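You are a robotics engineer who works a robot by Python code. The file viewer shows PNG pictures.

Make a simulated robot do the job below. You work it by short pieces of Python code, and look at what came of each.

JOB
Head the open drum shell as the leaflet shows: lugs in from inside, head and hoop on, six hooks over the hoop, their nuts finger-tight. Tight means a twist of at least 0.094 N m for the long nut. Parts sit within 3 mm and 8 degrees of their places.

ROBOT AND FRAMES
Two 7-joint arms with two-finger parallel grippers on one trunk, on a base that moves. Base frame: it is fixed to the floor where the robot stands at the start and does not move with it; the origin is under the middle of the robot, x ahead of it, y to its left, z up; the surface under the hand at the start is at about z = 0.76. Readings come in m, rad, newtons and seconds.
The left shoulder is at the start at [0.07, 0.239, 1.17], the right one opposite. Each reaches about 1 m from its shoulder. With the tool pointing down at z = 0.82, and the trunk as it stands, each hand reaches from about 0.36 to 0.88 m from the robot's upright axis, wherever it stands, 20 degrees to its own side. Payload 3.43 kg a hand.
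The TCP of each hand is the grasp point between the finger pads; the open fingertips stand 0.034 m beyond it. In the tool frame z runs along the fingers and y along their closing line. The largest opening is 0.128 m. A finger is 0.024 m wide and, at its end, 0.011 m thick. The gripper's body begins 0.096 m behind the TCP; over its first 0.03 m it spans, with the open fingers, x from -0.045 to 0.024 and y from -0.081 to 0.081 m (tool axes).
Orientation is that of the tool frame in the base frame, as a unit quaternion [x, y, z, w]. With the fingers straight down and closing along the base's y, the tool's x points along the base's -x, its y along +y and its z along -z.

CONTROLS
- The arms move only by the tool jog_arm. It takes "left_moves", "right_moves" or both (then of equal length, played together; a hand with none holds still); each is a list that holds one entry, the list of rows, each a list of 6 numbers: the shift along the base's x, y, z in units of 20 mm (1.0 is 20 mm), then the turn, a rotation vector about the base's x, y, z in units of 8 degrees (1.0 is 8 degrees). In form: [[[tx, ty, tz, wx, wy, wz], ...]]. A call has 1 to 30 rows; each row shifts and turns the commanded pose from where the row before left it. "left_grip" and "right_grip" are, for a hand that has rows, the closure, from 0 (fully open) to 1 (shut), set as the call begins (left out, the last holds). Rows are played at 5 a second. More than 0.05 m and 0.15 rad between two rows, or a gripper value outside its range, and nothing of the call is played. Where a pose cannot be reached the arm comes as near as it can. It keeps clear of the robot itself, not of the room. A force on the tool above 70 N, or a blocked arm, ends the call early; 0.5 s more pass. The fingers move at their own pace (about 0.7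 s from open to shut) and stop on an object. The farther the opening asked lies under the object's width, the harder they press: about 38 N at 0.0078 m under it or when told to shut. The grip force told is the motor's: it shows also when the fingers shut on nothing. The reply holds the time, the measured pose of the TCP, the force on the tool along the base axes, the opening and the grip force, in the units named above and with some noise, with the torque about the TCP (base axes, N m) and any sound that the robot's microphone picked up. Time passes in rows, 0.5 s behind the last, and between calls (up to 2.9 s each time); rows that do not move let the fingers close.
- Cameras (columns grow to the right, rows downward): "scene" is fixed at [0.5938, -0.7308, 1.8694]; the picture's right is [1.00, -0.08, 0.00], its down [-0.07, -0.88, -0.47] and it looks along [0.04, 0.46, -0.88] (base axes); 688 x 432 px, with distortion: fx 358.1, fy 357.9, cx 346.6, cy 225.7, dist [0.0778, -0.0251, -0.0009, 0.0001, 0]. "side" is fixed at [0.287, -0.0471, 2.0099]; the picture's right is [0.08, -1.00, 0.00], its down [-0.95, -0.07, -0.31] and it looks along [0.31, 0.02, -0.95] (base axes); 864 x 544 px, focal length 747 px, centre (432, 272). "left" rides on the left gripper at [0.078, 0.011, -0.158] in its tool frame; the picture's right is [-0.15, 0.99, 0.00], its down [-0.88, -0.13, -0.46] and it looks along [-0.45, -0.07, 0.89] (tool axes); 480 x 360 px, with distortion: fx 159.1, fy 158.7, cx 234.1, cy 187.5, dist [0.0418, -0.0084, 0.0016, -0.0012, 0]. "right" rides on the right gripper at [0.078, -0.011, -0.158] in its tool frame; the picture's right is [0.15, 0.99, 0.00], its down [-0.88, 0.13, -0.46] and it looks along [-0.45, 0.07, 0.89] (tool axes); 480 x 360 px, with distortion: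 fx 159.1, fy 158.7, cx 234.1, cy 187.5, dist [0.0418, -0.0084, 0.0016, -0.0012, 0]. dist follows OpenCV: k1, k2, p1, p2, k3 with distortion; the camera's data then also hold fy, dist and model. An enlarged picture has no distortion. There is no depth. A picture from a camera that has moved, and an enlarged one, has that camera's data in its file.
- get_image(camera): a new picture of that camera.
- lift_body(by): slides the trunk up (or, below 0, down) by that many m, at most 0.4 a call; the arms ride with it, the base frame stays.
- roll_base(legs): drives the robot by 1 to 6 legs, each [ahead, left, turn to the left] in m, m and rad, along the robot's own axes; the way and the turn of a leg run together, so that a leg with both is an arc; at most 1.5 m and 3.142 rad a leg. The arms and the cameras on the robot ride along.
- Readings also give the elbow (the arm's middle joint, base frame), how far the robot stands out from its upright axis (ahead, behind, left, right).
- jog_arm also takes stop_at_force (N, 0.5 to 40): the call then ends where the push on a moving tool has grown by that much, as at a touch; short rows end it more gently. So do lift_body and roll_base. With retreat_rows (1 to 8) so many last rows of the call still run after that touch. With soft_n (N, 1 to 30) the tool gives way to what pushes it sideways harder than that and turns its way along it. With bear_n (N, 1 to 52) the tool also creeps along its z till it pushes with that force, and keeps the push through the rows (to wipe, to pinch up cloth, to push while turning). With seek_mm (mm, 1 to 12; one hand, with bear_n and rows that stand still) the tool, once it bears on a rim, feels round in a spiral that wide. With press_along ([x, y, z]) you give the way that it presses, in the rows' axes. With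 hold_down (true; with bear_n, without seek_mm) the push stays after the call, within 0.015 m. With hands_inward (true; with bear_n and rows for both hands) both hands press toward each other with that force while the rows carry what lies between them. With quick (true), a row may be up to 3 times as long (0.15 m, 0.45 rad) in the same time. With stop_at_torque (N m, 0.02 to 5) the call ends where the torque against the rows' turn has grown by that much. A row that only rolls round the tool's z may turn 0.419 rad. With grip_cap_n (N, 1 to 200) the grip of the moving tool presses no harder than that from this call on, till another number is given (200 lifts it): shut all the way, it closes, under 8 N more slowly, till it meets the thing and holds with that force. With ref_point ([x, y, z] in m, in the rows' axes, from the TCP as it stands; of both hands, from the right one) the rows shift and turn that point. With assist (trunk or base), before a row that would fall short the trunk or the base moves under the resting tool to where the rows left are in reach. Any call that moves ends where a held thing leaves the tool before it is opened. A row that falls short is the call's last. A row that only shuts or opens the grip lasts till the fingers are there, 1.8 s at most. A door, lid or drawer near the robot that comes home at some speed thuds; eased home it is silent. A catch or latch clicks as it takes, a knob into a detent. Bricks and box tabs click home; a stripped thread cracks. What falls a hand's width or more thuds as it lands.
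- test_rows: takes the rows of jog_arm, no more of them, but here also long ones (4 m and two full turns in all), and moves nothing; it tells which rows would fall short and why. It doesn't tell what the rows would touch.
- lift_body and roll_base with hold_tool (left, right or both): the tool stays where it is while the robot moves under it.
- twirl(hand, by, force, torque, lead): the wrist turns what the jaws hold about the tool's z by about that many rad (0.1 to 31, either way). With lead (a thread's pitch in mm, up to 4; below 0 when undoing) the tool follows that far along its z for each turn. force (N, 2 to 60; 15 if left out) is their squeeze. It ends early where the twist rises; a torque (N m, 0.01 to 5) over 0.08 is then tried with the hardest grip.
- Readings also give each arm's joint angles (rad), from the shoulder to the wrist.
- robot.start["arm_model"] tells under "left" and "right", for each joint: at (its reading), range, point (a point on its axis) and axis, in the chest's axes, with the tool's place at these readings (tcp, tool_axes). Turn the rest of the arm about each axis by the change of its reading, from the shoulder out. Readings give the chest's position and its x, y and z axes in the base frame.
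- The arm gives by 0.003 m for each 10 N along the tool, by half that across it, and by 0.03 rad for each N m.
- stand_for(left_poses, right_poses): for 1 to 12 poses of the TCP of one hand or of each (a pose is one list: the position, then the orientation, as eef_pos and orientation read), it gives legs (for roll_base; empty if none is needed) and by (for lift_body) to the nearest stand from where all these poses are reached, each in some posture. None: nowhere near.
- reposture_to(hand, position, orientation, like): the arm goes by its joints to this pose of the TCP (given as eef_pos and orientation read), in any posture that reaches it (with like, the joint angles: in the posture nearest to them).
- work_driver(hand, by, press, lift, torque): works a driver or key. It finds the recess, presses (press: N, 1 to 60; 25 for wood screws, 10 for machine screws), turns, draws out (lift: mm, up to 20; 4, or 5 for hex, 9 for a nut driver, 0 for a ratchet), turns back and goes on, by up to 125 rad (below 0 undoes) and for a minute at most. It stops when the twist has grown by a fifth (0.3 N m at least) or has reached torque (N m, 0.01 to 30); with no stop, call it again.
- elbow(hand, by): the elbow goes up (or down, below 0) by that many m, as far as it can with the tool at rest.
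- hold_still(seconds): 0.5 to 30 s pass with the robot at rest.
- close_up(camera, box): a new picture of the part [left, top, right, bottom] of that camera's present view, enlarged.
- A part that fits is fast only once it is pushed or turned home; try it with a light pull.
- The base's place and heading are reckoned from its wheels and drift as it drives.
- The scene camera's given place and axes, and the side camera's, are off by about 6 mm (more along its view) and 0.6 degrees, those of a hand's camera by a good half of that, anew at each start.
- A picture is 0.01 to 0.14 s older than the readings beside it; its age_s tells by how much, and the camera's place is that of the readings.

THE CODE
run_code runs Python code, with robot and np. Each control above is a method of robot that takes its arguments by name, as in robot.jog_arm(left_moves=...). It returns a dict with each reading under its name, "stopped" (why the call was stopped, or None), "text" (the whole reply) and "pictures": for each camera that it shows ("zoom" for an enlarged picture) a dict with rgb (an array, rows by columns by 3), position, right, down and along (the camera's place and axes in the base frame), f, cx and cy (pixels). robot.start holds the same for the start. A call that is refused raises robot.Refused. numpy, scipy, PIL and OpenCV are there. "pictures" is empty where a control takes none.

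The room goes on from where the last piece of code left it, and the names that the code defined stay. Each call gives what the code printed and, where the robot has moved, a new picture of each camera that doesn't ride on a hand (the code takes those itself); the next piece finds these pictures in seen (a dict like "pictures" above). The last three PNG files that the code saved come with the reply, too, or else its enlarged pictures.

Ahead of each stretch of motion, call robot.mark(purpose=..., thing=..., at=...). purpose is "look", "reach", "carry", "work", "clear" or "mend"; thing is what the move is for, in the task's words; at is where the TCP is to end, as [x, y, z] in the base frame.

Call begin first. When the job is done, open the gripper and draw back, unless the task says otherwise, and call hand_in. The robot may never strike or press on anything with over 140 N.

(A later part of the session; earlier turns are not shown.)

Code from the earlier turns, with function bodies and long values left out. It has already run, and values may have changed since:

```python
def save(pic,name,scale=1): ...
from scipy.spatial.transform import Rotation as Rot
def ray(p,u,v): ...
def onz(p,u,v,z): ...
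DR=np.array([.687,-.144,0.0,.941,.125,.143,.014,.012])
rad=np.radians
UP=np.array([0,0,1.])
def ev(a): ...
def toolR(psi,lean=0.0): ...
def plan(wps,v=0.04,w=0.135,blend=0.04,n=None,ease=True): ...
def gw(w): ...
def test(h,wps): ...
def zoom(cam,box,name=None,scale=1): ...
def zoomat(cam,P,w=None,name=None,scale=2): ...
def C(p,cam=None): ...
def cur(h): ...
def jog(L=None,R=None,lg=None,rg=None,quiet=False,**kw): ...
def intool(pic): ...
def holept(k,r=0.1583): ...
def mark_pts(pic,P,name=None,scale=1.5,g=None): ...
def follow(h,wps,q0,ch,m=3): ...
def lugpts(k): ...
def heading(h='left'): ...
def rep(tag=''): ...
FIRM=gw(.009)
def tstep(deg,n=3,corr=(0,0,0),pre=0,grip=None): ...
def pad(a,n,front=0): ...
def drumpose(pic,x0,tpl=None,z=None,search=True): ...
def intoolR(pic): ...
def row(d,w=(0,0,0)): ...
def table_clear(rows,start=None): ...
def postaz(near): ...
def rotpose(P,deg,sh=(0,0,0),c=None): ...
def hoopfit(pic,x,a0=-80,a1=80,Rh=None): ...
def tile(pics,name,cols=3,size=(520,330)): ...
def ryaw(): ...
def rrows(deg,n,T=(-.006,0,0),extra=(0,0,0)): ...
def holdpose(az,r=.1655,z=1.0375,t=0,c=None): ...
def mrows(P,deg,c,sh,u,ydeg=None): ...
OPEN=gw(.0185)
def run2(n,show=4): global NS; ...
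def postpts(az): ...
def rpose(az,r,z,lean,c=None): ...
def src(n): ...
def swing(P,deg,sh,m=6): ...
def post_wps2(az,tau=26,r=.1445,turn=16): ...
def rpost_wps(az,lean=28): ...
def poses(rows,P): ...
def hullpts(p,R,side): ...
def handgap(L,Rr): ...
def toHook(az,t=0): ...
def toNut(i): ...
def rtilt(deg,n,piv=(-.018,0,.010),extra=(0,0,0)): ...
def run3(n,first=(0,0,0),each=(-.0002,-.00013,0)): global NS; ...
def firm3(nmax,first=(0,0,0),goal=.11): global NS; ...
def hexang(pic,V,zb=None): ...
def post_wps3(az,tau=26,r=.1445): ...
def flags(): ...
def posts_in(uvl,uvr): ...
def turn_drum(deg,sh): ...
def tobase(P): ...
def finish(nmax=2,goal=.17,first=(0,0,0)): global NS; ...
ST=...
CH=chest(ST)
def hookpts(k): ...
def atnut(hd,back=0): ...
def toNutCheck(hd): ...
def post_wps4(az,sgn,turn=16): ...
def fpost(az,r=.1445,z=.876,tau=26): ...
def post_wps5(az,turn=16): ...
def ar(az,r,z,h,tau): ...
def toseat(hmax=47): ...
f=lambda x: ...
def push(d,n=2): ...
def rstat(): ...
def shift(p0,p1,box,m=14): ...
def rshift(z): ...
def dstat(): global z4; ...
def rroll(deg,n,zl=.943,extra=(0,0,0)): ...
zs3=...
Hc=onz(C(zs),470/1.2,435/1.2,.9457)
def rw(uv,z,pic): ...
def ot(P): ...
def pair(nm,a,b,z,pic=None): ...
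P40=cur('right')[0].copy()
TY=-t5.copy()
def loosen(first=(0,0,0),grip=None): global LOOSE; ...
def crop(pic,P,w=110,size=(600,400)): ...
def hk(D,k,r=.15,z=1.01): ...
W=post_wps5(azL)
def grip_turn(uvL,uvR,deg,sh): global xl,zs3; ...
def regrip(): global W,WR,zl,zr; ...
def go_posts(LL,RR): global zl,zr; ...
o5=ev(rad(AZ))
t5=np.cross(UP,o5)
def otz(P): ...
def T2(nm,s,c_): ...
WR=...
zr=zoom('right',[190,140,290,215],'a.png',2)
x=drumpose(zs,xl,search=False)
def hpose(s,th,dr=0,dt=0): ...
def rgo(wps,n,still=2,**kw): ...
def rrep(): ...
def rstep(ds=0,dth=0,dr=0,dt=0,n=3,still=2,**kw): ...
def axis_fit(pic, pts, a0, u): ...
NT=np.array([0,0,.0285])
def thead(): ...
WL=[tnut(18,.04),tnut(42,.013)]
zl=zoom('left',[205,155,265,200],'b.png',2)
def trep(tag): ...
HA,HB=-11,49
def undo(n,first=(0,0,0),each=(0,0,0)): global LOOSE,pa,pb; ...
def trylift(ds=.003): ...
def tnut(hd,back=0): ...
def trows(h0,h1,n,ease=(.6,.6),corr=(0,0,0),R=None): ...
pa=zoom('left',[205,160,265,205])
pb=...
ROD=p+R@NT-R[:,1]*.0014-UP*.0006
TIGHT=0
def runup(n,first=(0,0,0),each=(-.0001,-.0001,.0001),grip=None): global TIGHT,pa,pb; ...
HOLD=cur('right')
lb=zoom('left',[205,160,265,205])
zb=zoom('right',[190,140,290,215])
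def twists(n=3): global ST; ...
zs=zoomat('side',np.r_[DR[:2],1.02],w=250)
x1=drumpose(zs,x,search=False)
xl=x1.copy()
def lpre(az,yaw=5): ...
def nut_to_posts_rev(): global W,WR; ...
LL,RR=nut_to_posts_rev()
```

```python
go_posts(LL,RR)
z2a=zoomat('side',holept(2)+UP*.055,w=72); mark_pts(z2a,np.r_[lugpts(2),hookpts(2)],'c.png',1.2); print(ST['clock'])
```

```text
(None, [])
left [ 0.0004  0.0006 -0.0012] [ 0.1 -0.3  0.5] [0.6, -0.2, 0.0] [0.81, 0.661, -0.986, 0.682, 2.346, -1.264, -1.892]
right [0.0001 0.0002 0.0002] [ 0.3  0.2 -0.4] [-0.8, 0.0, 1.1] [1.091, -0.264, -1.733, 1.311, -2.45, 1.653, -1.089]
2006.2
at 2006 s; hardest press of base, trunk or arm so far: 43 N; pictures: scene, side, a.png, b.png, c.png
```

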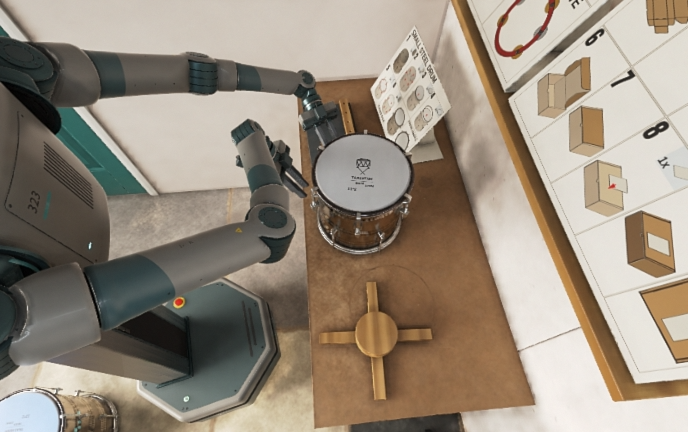

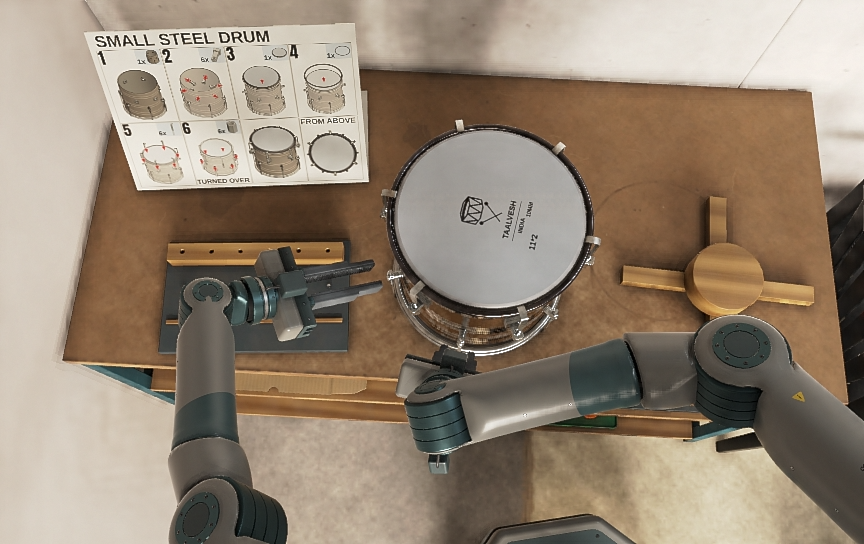

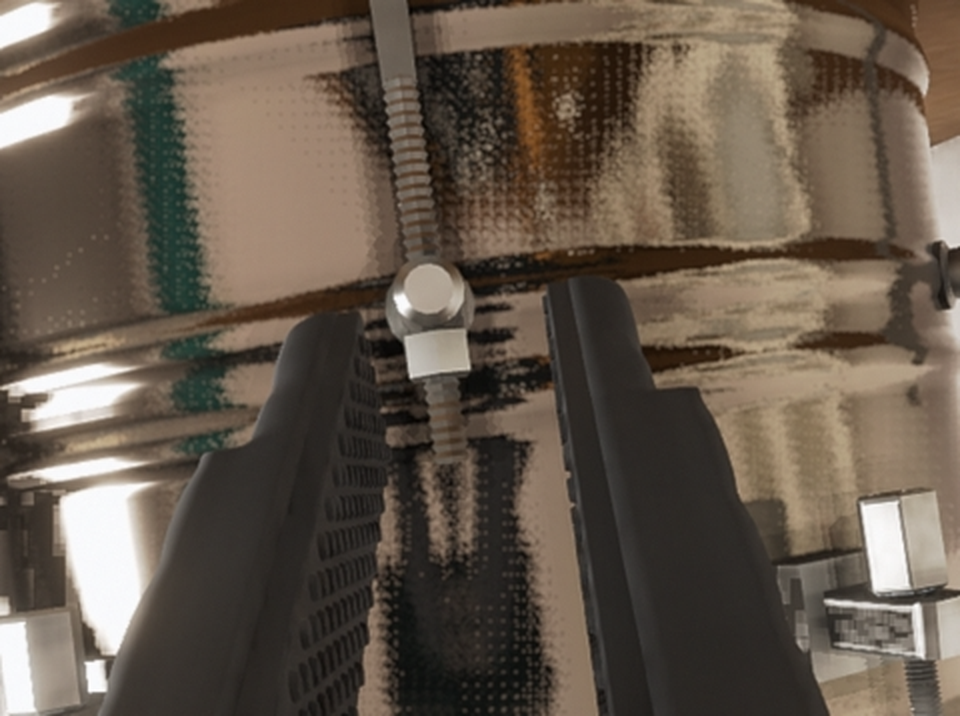

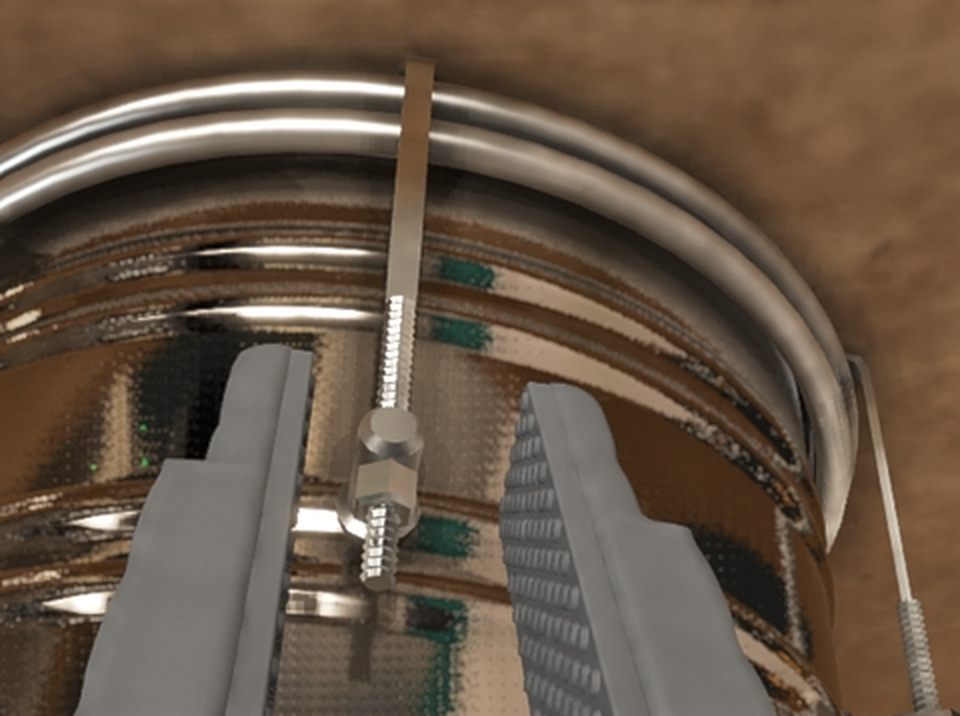

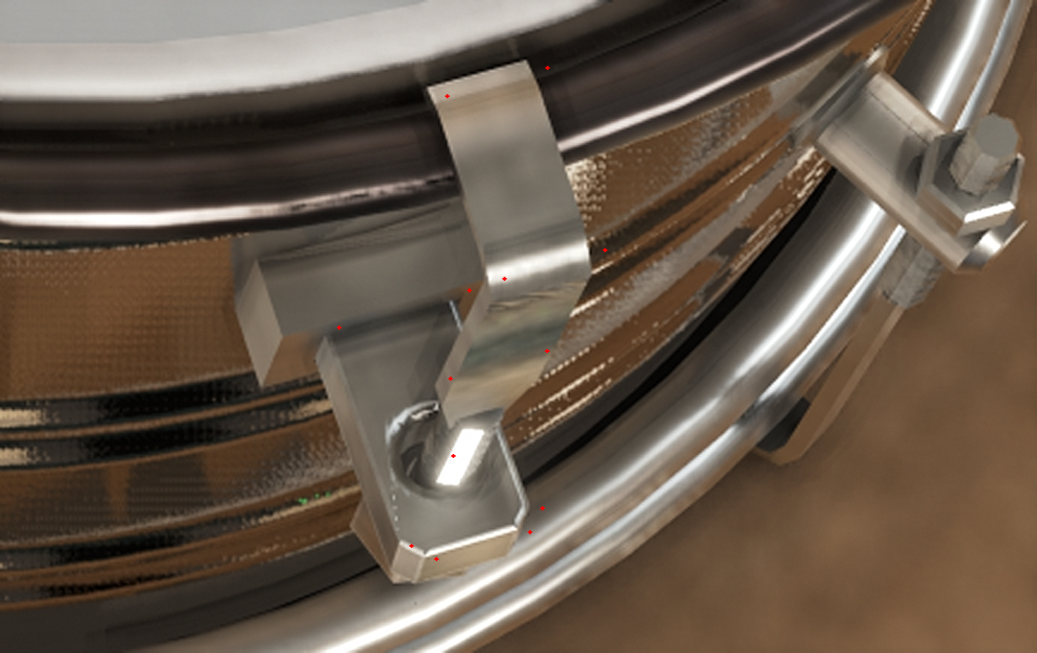

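```python
def grip_turn2(uvL,uvR,deg,sh):
    global xl,zs3
    pl,Rl=cur('left'); pr,Rr=cur('right')
    o,d=ray(intool(zl),uvL[0]/2,uvL[1]/2); o=pl+Rl@o; d=Rl@d; ks_=np.linspace(.1,.3,2001); P=o+np.outer(ks_,d/np.linalg.norm(d)); Wd=P[np.argmin(abs(np.hypot(*(P[:,:2]-DR[:2]).T)-.1655)+(ks_>.26))]
    eL=(Wd-W[3][0])@W[3][1][:,1]+.0005; print('left post',Wd.round(4),'side %.1f'%(eL*1e3))
    o,d=ray(intoolR(zr),uvR[0]/2,uvR[1]/2); TR=o+d*(.876-(pr+Rr@o)[2])/(Rr@d)[2]; print((TR*1000).round(1))
    TLp=(W[3][0]+W[3][1][:,1]*eL,W[3][1]); dr=WR[3][0]-pr; dr+=Rr[:,1]*(TR[1]-dr@Rr[:,1])
    assert abs(eL)<.008 and abs(TR[1])<.0075 and abs(Wd[2]-.876)<.006
    rl=plan([(pl,Rl),TLp],n=4,ease=False); rl[0,:3]+=W[3][1][:,1]*eL*.5/.02; rl[1:3,:3]-=W[3][1][:,1]*eL*.25/.02
    tt=robot.test_rows(left_moves=[rl.tolist()])['text']; assert 'short' not in tt,tt
    robot.mark(purpose='mend',thing='drum shell',at=TLp[0].tolist())
    jog(rl,[row(dr*f) for f in(.2,.3,.3,.2)],quiet=True); print(ST['left_ft_force'],ST['right_ft_force'],flags(),(cur('left')[0]-TLp[0]).round(4))
    if np.linalg.norm(ST['left_ft_force'])<3 and np.linalg.norm(ST['right_ft_force'])<3:
        jog(np.zeros((2,6)),np.zeros((2,6)),lg=1,rg=1,quiet=True)
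    for h in('left','right'): print(h,cur(h)[0].round(4),ST.get(h+'_mean force'),ST[h+'_ft_torque'],ST[h+'_gripper_width'],ST[h+'_gripper_force'])
    tile([zoom('left',[180,130,290,212]),zoom('right',[190,125,300,207])],'c.png',2,(640,480))
    if not(.010<ST['left_gripper_width']<.0118 and .010<ST['right_gripper_width']<.0118 and np.linalg.norm(ST['left_mean force'])<5): return False
    PL0=cur('left'); PR0=cur('right'); u=np.r_[0,np.cumsum([.5]+[1]*11+[.5])]; u/=u[-1]
    L=mrows(PL0,deg,DR,sh,u); RR=mrows(PR0,deg,DR,sh,u)
    tt=robot.test_rows(left_moves=[L.tolist()],right_moves=[RR.tolist()])['text']; print(tt[:300])
    if 'short' in tt: return False
    robot.mark(purpose='mend',thing='drum shell',at=rotpose(PL0,deg,sh,DR)[0].tolist())
    jog(L,RR,stop_at_force=20,quiet=True); print(flags())
    for h in('left','right'): print(h,cur(h)[0].round(4),ST[h+'_ft_force'],ST[h+'_ft_torque'],ST[h+'_gripper_width'],ST[h+'_joint angles'])
    zs3=zoom('side',[390,100,650,380]); xl=drumpose(zs3,DR[:3]+[sh[0],sh[1],rad(deg)]); xh=hoopfit(zs3,DR[:3]+[sh[0],sh[1],rad(deg)],-120,120)
    DR[:3]=[xh[0]+.0005,xh[1]-.001,xl[2]+rad(.9)]; print(DR[:2],[round(float(np.degrees(DR[2])+60*k)%360,1) for k in range(6)])
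    return True
if grip_turn2((428,288),(390,440),60.5,(0,0,0)):
    save(zs3,'a.png',1.3); AZ=(np.degrees(DR[2])+60)%360
    zs=zoomat('side',holept(1)+UP*.055,w=72); mark_pts(zs,np.r_[lugpts(1),hookpts(1)],'b.png',1.2)
```

```text
left post [0.6363 0.0518 0.8765] side -1.4
[-11.9   0.4  61.8]
[1.0, -0.6, -0.3] [0.1, 0.0, 0.1] (None, []) [-0.0003 -0.0009 -0.0009]
left [0.6331 0.0601 0.8899] [0.07, 1.2, 1.33] [0.13, -0.01, 0.36] 0.0109 38.0
right [ 0.5277 -0.073   0.8966] [-1.47, -3.11, 0.46] [-0.09, 0.15, 0.05] 0.011 37.9
every row is in reach
(None, [])
left [ 0.5215 -0.0736  0.8905] [3.2, 5.2, 0.0] [0.1, 0.25, -0.11] 0.011 [0.586, 0.876, -1.499, 1.96, 2.557, 0.775, -1.522]
right [ 0.5834 -0.2329  0.8963] [-4.1, -5.1, 2.7] [-0.31, 0.29, -0.19] 0.011 [1.307, 0.323, -2.021, 1.763, -2.464, 0.878, -1.923]
drum [ 0.7024 -0.1077] deg -581.25 corr 0.97
hoop [ 0.6928 -0.1029  0.1478] 97 rms 0.00024
[ 0.6933 -0.1039] [139.7, 199.7, 259.7, 319.7, 19.7, 79.7]
at 2017 s; hardest press of base, trunk or arm so far: 43 N; pictures: scene, side, c.png, a.png, b.png
```

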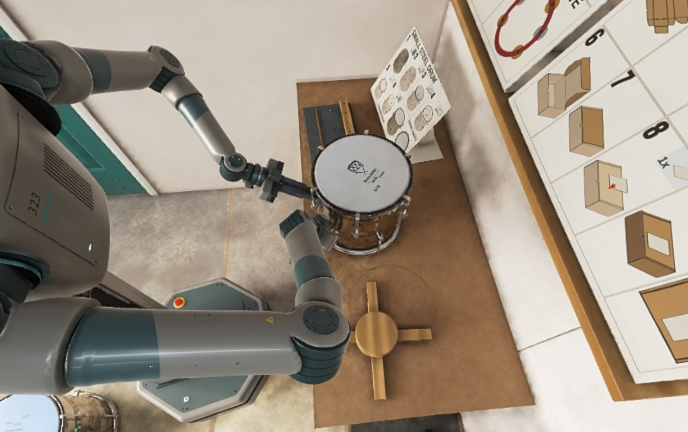

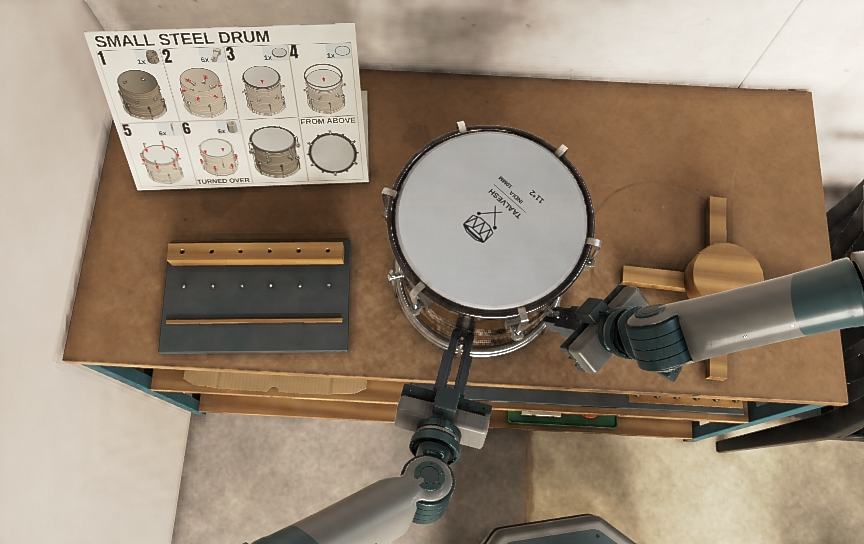

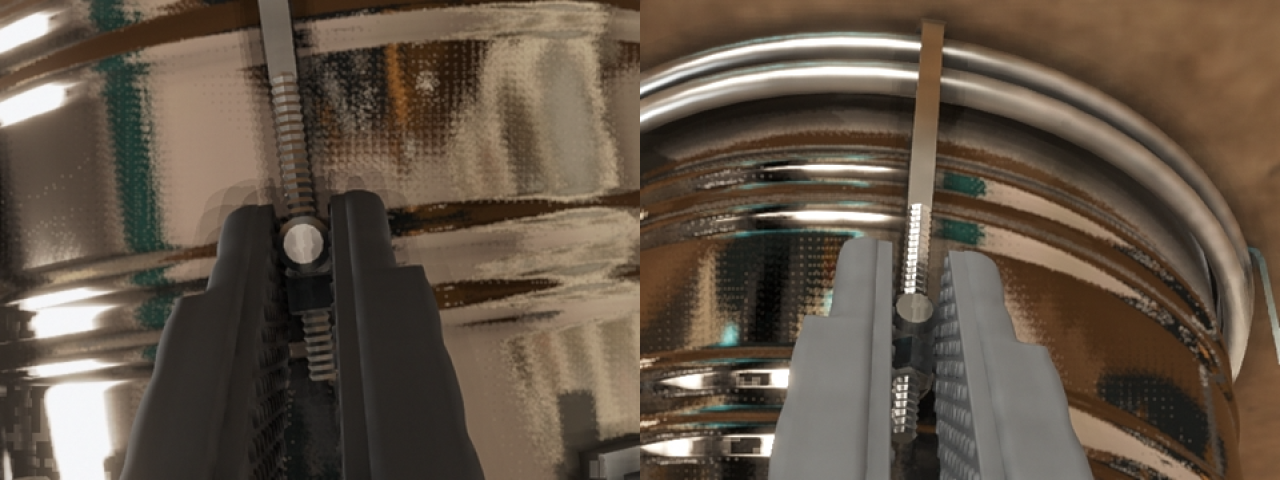

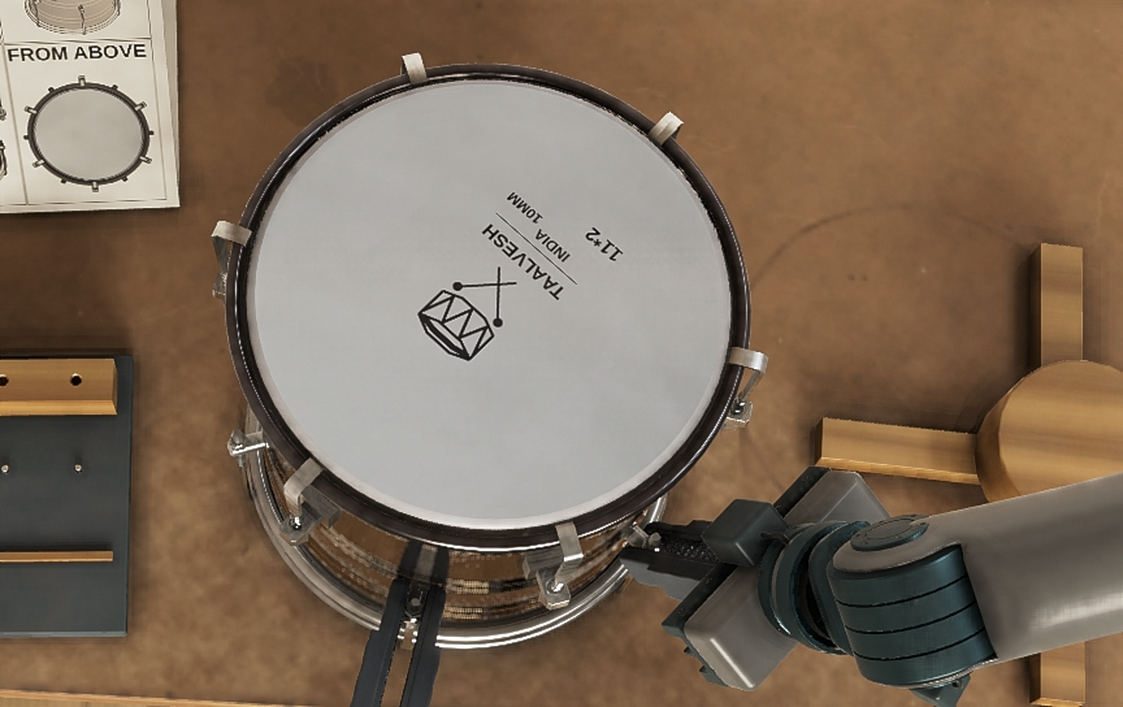

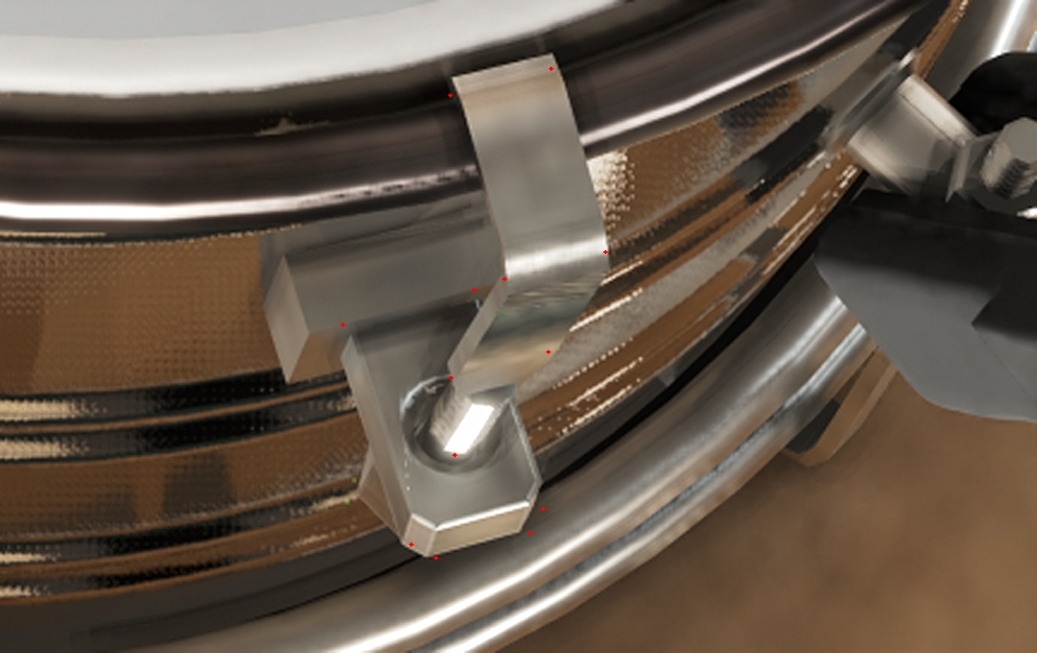

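```python
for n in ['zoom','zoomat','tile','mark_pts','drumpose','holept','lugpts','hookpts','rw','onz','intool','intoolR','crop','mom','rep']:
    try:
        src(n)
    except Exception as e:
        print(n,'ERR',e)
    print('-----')
zoom('side',[390,100,650,380],'a.png',1)
print(AZ,DR,ROD,NT)
```

```text
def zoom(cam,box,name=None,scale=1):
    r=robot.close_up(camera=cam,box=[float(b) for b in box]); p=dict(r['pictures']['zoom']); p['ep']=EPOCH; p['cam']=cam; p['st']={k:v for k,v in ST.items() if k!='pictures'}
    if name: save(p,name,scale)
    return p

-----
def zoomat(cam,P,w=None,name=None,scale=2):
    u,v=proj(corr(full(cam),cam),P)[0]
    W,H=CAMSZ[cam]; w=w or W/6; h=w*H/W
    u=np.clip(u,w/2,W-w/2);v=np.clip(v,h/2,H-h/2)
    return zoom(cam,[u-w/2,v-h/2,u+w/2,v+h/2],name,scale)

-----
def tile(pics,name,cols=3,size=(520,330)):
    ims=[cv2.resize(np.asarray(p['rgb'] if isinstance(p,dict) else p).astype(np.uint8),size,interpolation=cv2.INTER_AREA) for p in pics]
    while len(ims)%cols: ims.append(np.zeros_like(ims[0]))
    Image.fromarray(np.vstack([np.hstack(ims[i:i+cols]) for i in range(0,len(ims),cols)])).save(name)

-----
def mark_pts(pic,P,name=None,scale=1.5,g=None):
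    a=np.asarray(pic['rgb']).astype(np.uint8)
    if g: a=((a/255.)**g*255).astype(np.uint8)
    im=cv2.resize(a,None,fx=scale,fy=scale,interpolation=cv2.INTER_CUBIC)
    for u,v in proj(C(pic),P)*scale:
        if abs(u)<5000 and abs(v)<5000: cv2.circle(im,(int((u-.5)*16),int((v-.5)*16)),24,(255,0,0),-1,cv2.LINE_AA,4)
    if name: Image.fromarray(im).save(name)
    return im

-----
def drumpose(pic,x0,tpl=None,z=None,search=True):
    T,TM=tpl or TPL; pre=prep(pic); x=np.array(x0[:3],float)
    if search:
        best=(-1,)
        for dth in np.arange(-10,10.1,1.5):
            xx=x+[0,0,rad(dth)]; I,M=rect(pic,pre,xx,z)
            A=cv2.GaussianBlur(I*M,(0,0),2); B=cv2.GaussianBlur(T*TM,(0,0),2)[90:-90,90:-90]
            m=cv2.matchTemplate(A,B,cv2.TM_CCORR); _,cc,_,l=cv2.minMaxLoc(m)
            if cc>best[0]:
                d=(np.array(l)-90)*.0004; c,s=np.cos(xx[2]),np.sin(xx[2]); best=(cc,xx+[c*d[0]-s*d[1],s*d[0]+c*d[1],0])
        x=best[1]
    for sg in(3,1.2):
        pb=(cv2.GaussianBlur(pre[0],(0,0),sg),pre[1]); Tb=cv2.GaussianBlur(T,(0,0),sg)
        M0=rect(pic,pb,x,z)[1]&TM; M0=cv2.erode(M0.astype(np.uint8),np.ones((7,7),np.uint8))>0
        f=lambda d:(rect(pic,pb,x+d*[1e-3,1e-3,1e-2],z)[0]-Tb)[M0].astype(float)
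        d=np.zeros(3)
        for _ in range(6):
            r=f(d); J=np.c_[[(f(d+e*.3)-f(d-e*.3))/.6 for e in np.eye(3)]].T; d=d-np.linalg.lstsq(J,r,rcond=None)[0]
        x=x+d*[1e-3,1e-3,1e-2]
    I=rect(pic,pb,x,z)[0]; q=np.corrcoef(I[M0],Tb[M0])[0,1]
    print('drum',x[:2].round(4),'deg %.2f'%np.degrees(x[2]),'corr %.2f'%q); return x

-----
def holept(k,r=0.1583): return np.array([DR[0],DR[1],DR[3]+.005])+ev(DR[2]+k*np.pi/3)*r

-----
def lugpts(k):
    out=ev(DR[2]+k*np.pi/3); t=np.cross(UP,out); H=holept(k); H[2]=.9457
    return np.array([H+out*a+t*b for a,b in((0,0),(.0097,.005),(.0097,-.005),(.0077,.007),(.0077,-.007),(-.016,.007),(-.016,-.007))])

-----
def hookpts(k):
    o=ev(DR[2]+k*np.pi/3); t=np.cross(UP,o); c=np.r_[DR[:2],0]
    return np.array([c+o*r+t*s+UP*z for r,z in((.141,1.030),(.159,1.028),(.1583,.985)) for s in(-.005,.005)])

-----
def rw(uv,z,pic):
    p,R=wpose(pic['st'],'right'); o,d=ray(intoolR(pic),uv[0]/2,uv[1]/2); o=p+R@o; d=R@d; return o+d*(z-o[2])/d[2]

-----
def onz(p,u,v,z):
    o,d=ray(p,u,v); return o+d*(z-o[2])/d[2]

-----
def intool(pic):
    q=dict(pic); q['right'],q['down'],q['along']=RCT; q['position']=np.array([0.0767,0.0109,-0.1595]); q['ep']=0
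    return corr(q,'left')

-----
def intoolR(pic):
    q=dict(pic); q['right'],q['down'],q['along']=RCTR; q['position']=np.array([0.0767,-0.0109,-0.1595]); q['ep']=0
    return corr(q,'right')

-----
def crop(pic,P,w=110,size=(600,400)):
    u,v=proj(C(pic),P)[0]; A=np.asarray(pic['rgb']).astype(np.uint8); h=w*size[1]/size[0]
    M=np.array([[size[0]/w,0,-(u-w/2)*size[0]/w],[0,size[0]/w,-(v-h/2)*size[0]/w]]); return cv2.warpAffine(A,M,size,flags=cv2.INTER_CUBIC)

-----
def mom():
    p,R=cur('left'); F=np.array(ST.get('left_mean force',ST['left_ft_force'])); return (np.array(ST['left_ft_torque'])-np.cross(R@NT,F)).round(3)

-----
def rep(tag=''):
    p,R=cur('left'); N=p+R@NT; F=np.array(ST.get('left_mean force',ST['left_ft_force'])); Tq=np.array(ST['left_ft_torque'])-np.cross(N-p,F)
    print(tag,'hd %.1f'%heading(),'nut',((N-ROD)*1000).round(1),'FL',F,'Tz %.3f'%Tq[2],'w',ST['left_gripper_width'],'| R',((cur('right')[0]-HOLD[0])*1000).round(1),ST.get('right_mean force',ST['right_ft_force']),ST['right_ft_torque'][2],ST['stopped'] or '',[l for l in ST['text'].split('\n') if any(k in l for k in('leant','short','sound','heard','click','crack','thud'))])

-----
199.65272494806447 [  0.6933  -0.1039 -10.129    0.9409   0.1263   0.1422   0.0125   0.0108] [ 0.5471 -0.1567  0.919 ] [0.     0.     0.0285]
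at 2017 s; hardest press of base, trunk or arm so far: 43 N; pictures: a.png
```

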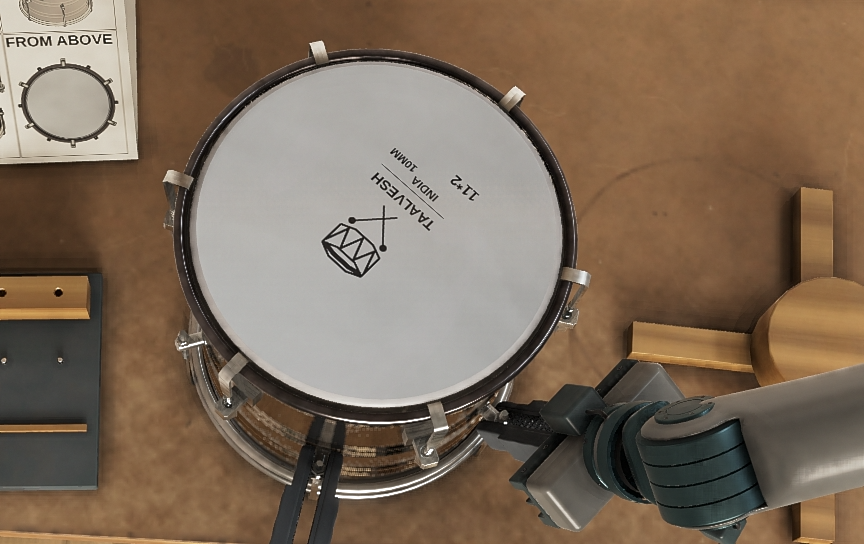

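```python
import linecache
def to_nut(uv,zs_):
    global ROD,NT,WL,WR,o5,t5,Hc
    o5=ev(rad(AZ)); t5=np.cross(UP,o5)
    Hc=onz(C(zs_),uv[0]/1.2,uv[1]/1.2,.9457); print('hole',Hc.round(4),otz(Hc))
    NT=np.array([0,0,.026]); ROD=np.r_[Hc[:2]+[-.0035,0],.9205]
    p,R=cur('left'); tip=p+R[:,2]*.034; Q=Rot.from_rotvec(UP*rad(3)).as_matrix(); Rb=Q@R; b=tip-R[:,2]*.039+UP*.002-Rb[:,2]*.034
    WL=[(b,Rb),ar(178,.197,.897,-2,-15),atnut(8,.045),atnut(8,.018)]
    rowsL=np.r_[plan([cur('left'),(b,Rb)],n=4,ease=False),plan(WL,v=.022,w=.10,blend=.03)]
    azR=postaz(230)
    WR=[rpose(azR,.185,.897,28),rpose(azR-8,.2,.95,20),rpose(AZ+3,.198,1.008,2),holdpose(AZ,r=.163,t=.005)]
    rowsR=np.r_[plan([cur('right'),WR[0]],n=3,ease=False),plan(WR,v=.026,w=.10,blend=.02)]
    n=max(len(rowsL),len(rowsR))+2
    LL=pad(rowsL,n,max(2,n-len(rowsL))); RR=pad(rowsR,n,2)
    tl=robot.test_rows(left_moves=[LL.tolist()],right_moves=[RR.tolist()])['text'][:300]
    g=handgap(LL,RR); tc=table_clear(rowsL); print(tl,n,len(rowsL),len(rowsR),g,tc.min())
    print([float(np.hypot(*(hullpts(*P_,'left')[:,:2]-DR[:2]).T).min().round(3)) for P_ in poses(rowsL,cur('left'))])
    print([(float(np.hypot(*(P_[0]+P_[1][:,2]*.034-DR[:3])[:2]).round(3)),float((P_[0]+P_[1][:,2]*.034)[2].round(3)),float(np.degrees(np.arctan2(*(P_[0]+P_[1][:,2]*.034-DR[:3])[1::-1])).round()%360)) for P_ in poses(rowsR,cur('right'))])
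    w,o_=follow('left',WL+[atnut(8),atnut(25),atnut(47)],ST['left_joint angles'],CH)
    for q,e,el in o_: print('  ',q.round(2),round(e,4),el.round(3))
    assert 'short' not in tl and g.min()>.055 and tc.min()>.03
    return LL,RR
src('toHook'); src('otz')
LL,RR=to_nut((452,425),zs)
mark_pts(zs,np.r_[lugpts(1),hookpts(1),[Hc]],'a.png',1.2);
```

```text
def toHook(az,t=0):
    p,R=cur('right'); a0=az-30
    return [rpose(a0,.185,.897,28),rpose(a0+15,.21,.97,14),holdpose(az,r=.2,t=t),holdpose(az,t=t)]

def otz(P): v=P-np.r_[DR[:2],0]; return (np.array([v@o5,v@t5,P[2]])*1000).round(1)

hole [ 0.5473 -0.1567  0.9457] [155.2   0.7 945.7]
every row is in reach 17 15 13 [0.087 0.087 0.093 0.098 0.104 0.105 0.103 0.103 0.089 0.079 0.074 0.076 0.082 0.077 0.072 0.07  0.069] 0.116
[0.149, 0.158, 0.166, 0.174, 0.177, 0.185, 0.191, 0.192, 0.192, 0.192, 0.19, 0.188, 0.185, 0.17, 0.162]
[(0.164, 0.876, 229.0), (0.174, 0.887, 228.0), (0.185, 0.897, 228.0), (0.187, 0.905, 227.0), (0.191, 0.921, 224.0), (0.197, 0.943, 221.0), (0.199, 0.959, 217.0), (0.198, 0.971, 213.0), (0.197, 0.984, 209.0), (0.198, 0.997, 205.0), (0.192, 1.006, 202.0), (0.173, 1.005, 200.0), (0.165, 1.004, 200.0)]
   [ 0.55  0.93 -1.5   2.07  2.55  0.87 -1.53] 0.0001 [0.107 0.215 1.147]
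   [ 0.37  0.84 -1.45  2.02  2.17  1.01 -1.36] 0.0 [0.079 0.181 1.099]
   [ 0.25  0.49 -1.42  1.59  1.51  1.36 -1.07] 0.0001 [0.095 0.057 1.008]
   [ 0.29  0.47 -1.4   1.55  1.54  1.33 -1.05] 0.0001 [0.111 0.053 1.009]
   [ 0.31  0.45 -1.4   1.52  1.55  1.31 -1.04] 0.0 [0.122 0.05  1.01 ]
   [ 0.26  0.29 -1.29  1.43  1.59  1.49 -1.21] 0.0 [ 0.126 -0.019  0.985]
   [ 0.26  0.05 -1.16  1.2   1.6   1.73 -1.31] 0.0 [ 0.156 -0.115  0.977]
at 2017 s; hardest press of base, trunk or arm so far: 43 N; pictures: scene, side, a.png
```

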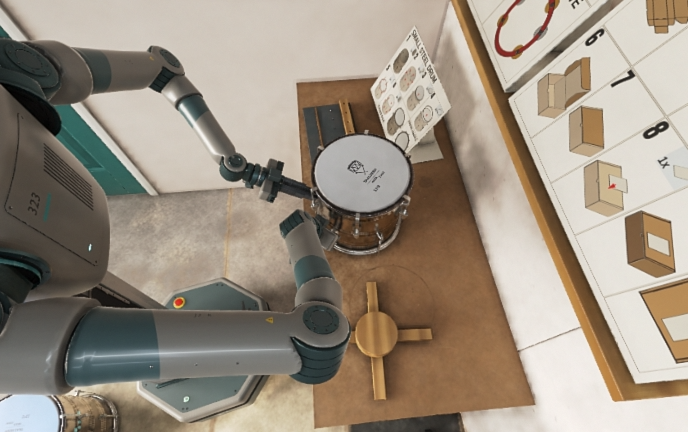

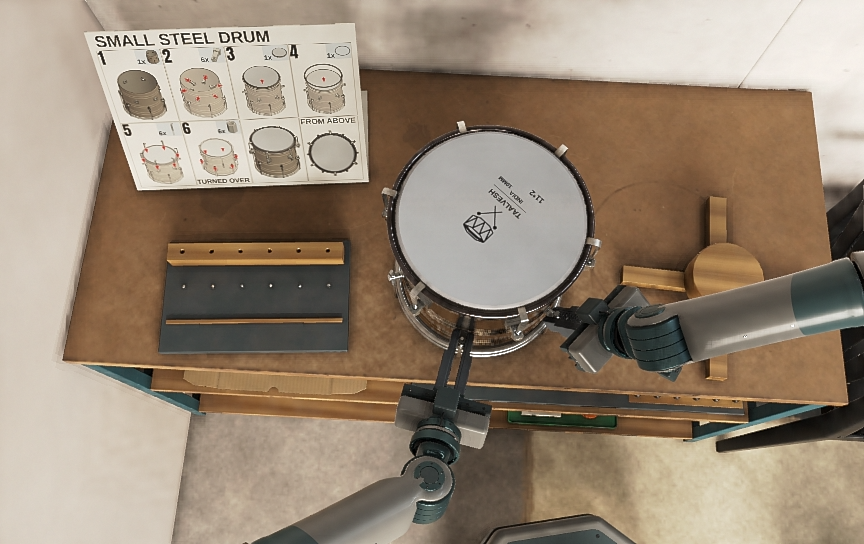

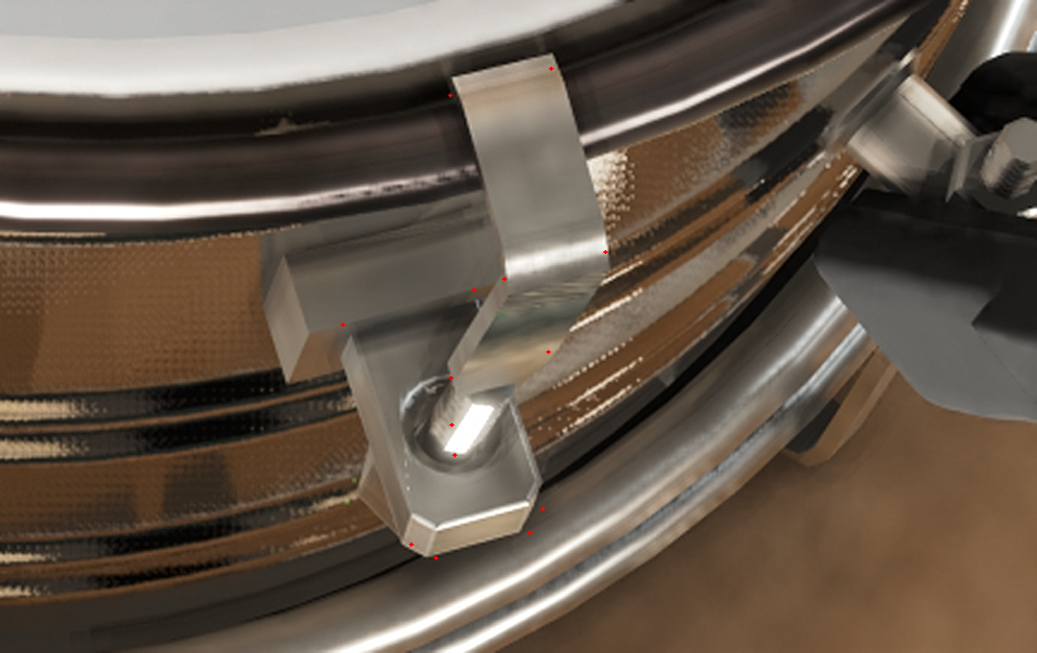

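```python
def go_nut(LL,RR):
    global zr,zl,x
    robot.mark(purpose='reach',thing='long nut',at=atnut(8,.018)[0].tolist())
    jog(LL,RR,lg=gw(.0195),rg=gw(.028),quiet=True); print(flags())
    for h,T in(('left',WL[-1]),('right',WR[-1])): p,R=cur(h); print(h,(p-T[0]).round(4),np.degrees(Rot.from_matrix(R@T[1].T).as_rotvec()).round(1),ST[h+'_ft_force'],ST[h+'_joint angles'])
    zr=zoom('right',[190,140,290,215],'a.png',2); zl=zoom('left',[205,155,265,200],'b.png',2)
    z_=zoomat('side',np.r_[DR[:2],1.02],w=250); x=drumpose(z_,xl,search=False); print((x-xl).round(4),ryaw())
go_nut(LL,RR)
```

```text
(None, [])
left [ 0.0008 -0.0037 -0.0015] [-0.3 -0.2 -0. ] [0.0, -0.2, -0.3] [0.291, 0.461, -1.422, 1.55, 1.534, 1.349, -1.054]
right [0.0023 0.0014 0.0006] [ 0.  -0.1  0.5] [1.2, 0.0, -0.6] [1.478, 0.051, -1.759, 1.536, -1.663, 1.374, -1.766]
drum [ 0.7023 -0.1077] deg -581.19 corr 0.99
[-0.0001  0.      0.0009] 20.165873913261088
at 2022 s; hardest press of base, trunk or arm so far: 43 N; pictures: scene, side, a.png, b.png
```

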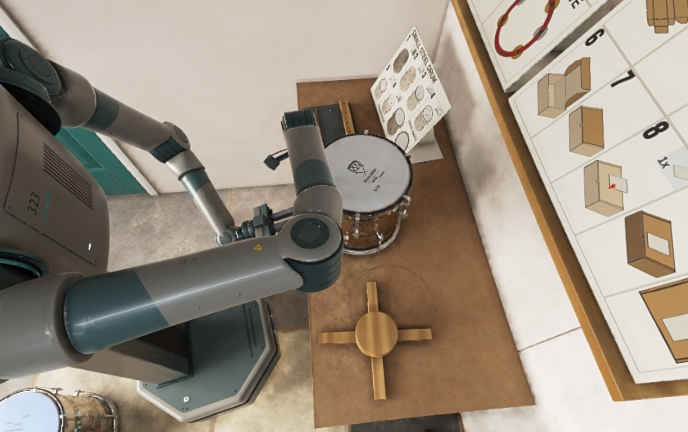

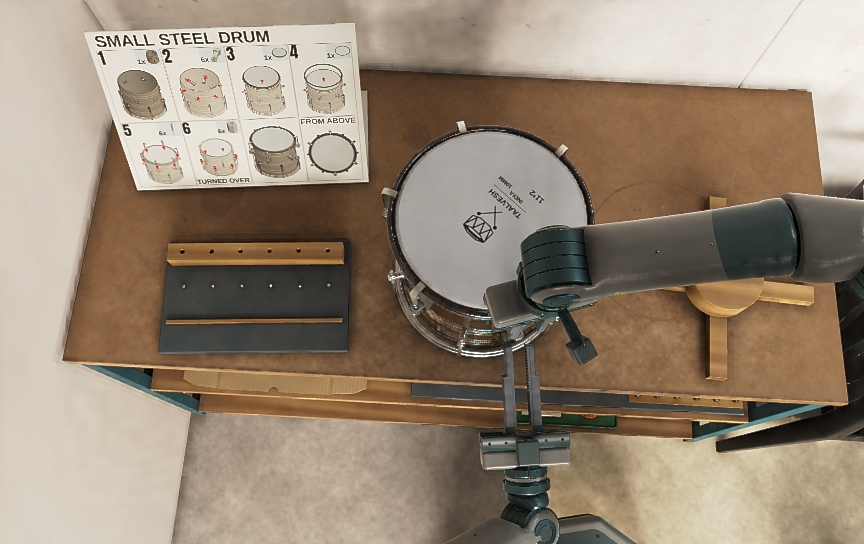

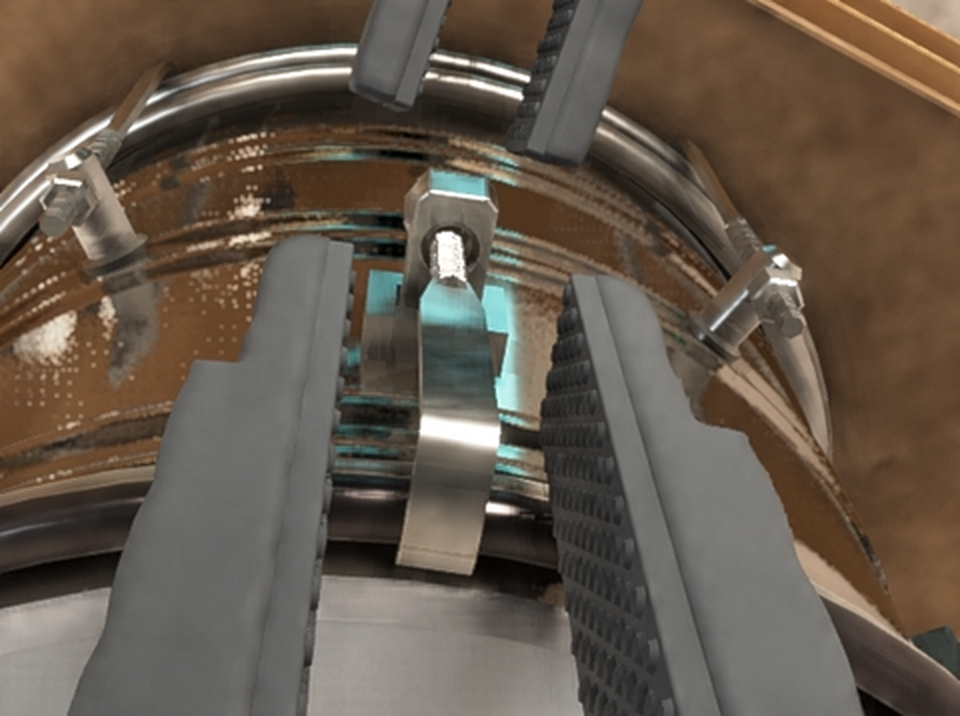

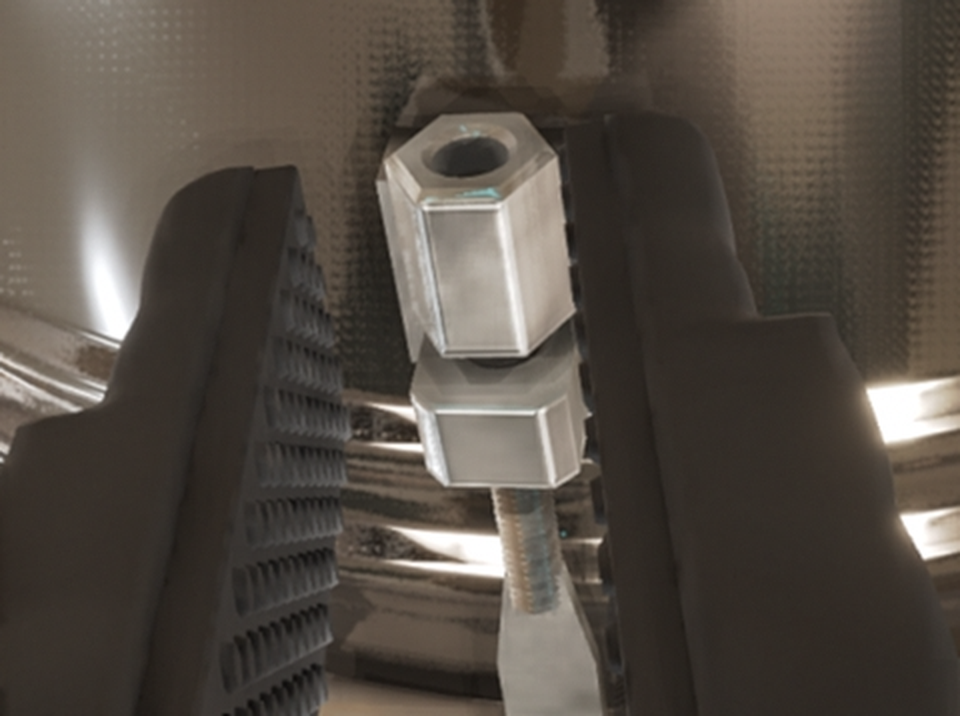

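```python
ang,c=hexang(zl,[(384,160),(443,114),(524,114),(557,154),(503,203),(420,203)],zb=0.918)
p,R=cur('left'); print(c.round(4),(c-ROD).round(4),heading(),otz(c))
pr,Rr=cur('right'); print('tcp',otz(pr))
A=pair('claw tip',(397,565),(472,574),1.028,zr); B=pair('bend',(420,425),(498,432),1.026,zr); d=B-A; print('claw axis yaw',np.degrees(np.arctan2(d@t5,d@o5)))
print('hole',otz(rw((450,248),.9457,zr)))
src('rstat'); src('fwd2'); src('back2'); print(OPEN,FIRM)
```

```text
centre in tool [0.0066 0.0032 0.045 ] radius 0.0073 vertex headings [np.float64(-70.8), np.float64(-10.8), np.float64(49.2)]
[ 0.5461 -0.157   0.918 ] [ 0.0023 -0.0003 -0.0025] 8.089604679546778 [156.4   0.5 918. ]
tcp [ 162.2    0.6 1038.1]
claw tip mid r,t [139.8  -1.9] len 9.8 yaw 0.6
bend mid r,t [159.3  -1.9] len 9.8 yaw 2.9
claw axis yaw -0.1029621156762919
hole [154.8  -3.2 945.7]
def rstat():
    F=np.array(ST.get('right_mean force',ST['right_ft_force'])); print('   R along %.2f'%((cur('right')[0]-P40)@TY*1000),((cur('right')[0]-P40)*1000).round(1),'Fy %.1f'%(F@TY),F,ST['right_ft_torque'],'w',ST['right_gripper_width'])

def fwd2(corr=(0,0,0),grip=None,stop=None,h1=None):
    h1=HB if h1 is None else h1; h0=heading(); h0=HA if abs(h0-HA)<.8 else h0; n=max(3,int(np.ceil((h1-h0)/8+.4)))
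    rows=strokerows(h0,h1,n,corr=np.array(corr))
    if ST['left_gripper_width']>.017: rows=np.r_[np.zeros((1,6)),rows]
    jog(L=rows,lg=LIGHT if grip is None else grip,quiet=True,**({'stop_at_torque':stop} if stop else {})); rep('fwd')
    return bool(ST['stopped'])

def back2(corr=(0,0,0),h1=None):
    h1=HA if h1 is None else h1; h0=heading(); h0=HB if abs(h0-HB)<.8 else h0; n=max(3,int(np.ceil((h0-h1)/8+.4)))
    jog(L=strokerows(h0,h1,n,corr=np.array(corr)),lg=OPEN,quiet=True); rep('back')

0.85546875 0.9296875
at 2022 s; hardest press of base, trunk or arm so far: 43 N; pictures: none, as the robot has not moved
```

```python
def go_in(c,hd,du,dyaw=0):
    global ROD,NT,HOLD,zr,zl,P40,TY
    NT=np.array([0,0,.027]); ROD=np.r_[(c-cur('left')[1][:,1]*.0008)[:2],.9205]; h=heading()
    W_=[atnut(h+(hd-h)*.25,.0135),atnut(h+(hd-h)*.7,.006),atnut(hd,.0003)]
    rowsL=plan([cur('left')]+W_,v=.008,w=.10,blend=.004); n=len(rowsL); TY=-t5.copy()
    rowsR=pad(rrows(dyaw,3,extra=TY*du/7800),n)
    tl=robot.test_rows(left_moves=[rowsL.tolist()])['text'][:300]; print(tl,n,handgap(rowsL,rowsR).min(),table_clear(rowsL).min())
    print([(P_[1].T@(ROD-P_[0])*1000).round(1).tolist() for P_ in poses(rowsL,cur('left'))])
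    assert 'short' not in tl
    robot.mark(purpose='reach',thing='long nut',at=W_[-1][0].tolist())
    jog(rowsL,rowsR,quiet=True); HOLD=cur('right'); P40=HOLD[0].copy(); rep('in'); print(otz(HOLD[0]),ryaw(),ST['left_joint angles'])
    zr=zoom('right',[190,140,290,215],'a.png',2); zl=zoom('left',[205,160,265,205],'b.png',2)
go_in(c,-10.8,15,-1.2)
```

```text
every row is in reach 5 0.07 0.083
[[4.0, 1.5, 43.3], [3.2, 0.2, 38.5], [2.1, 0.3, 34.2], [0.7, 0.1, 29.5], [0.1, 0.0, 27.3]]
in hd -10.5 nut [-2.   1.4  1.4] FL [-0.8 -0.9 -1. ] Tz 0.027 w 0.0201 | R [0. 0. 0.] [-0.2, -0.5, -0.3] -0.01  []
[ 161.3   -1.2 1037. ] 19.35545593144941 [0.429, 0.599, -1.541, 1.539, 1.422, 1.159, -0.761]
at 2024 s; hardest press of base, trunk or arm so far: 43 N; pictures: scene, side, a.png, b.png
```

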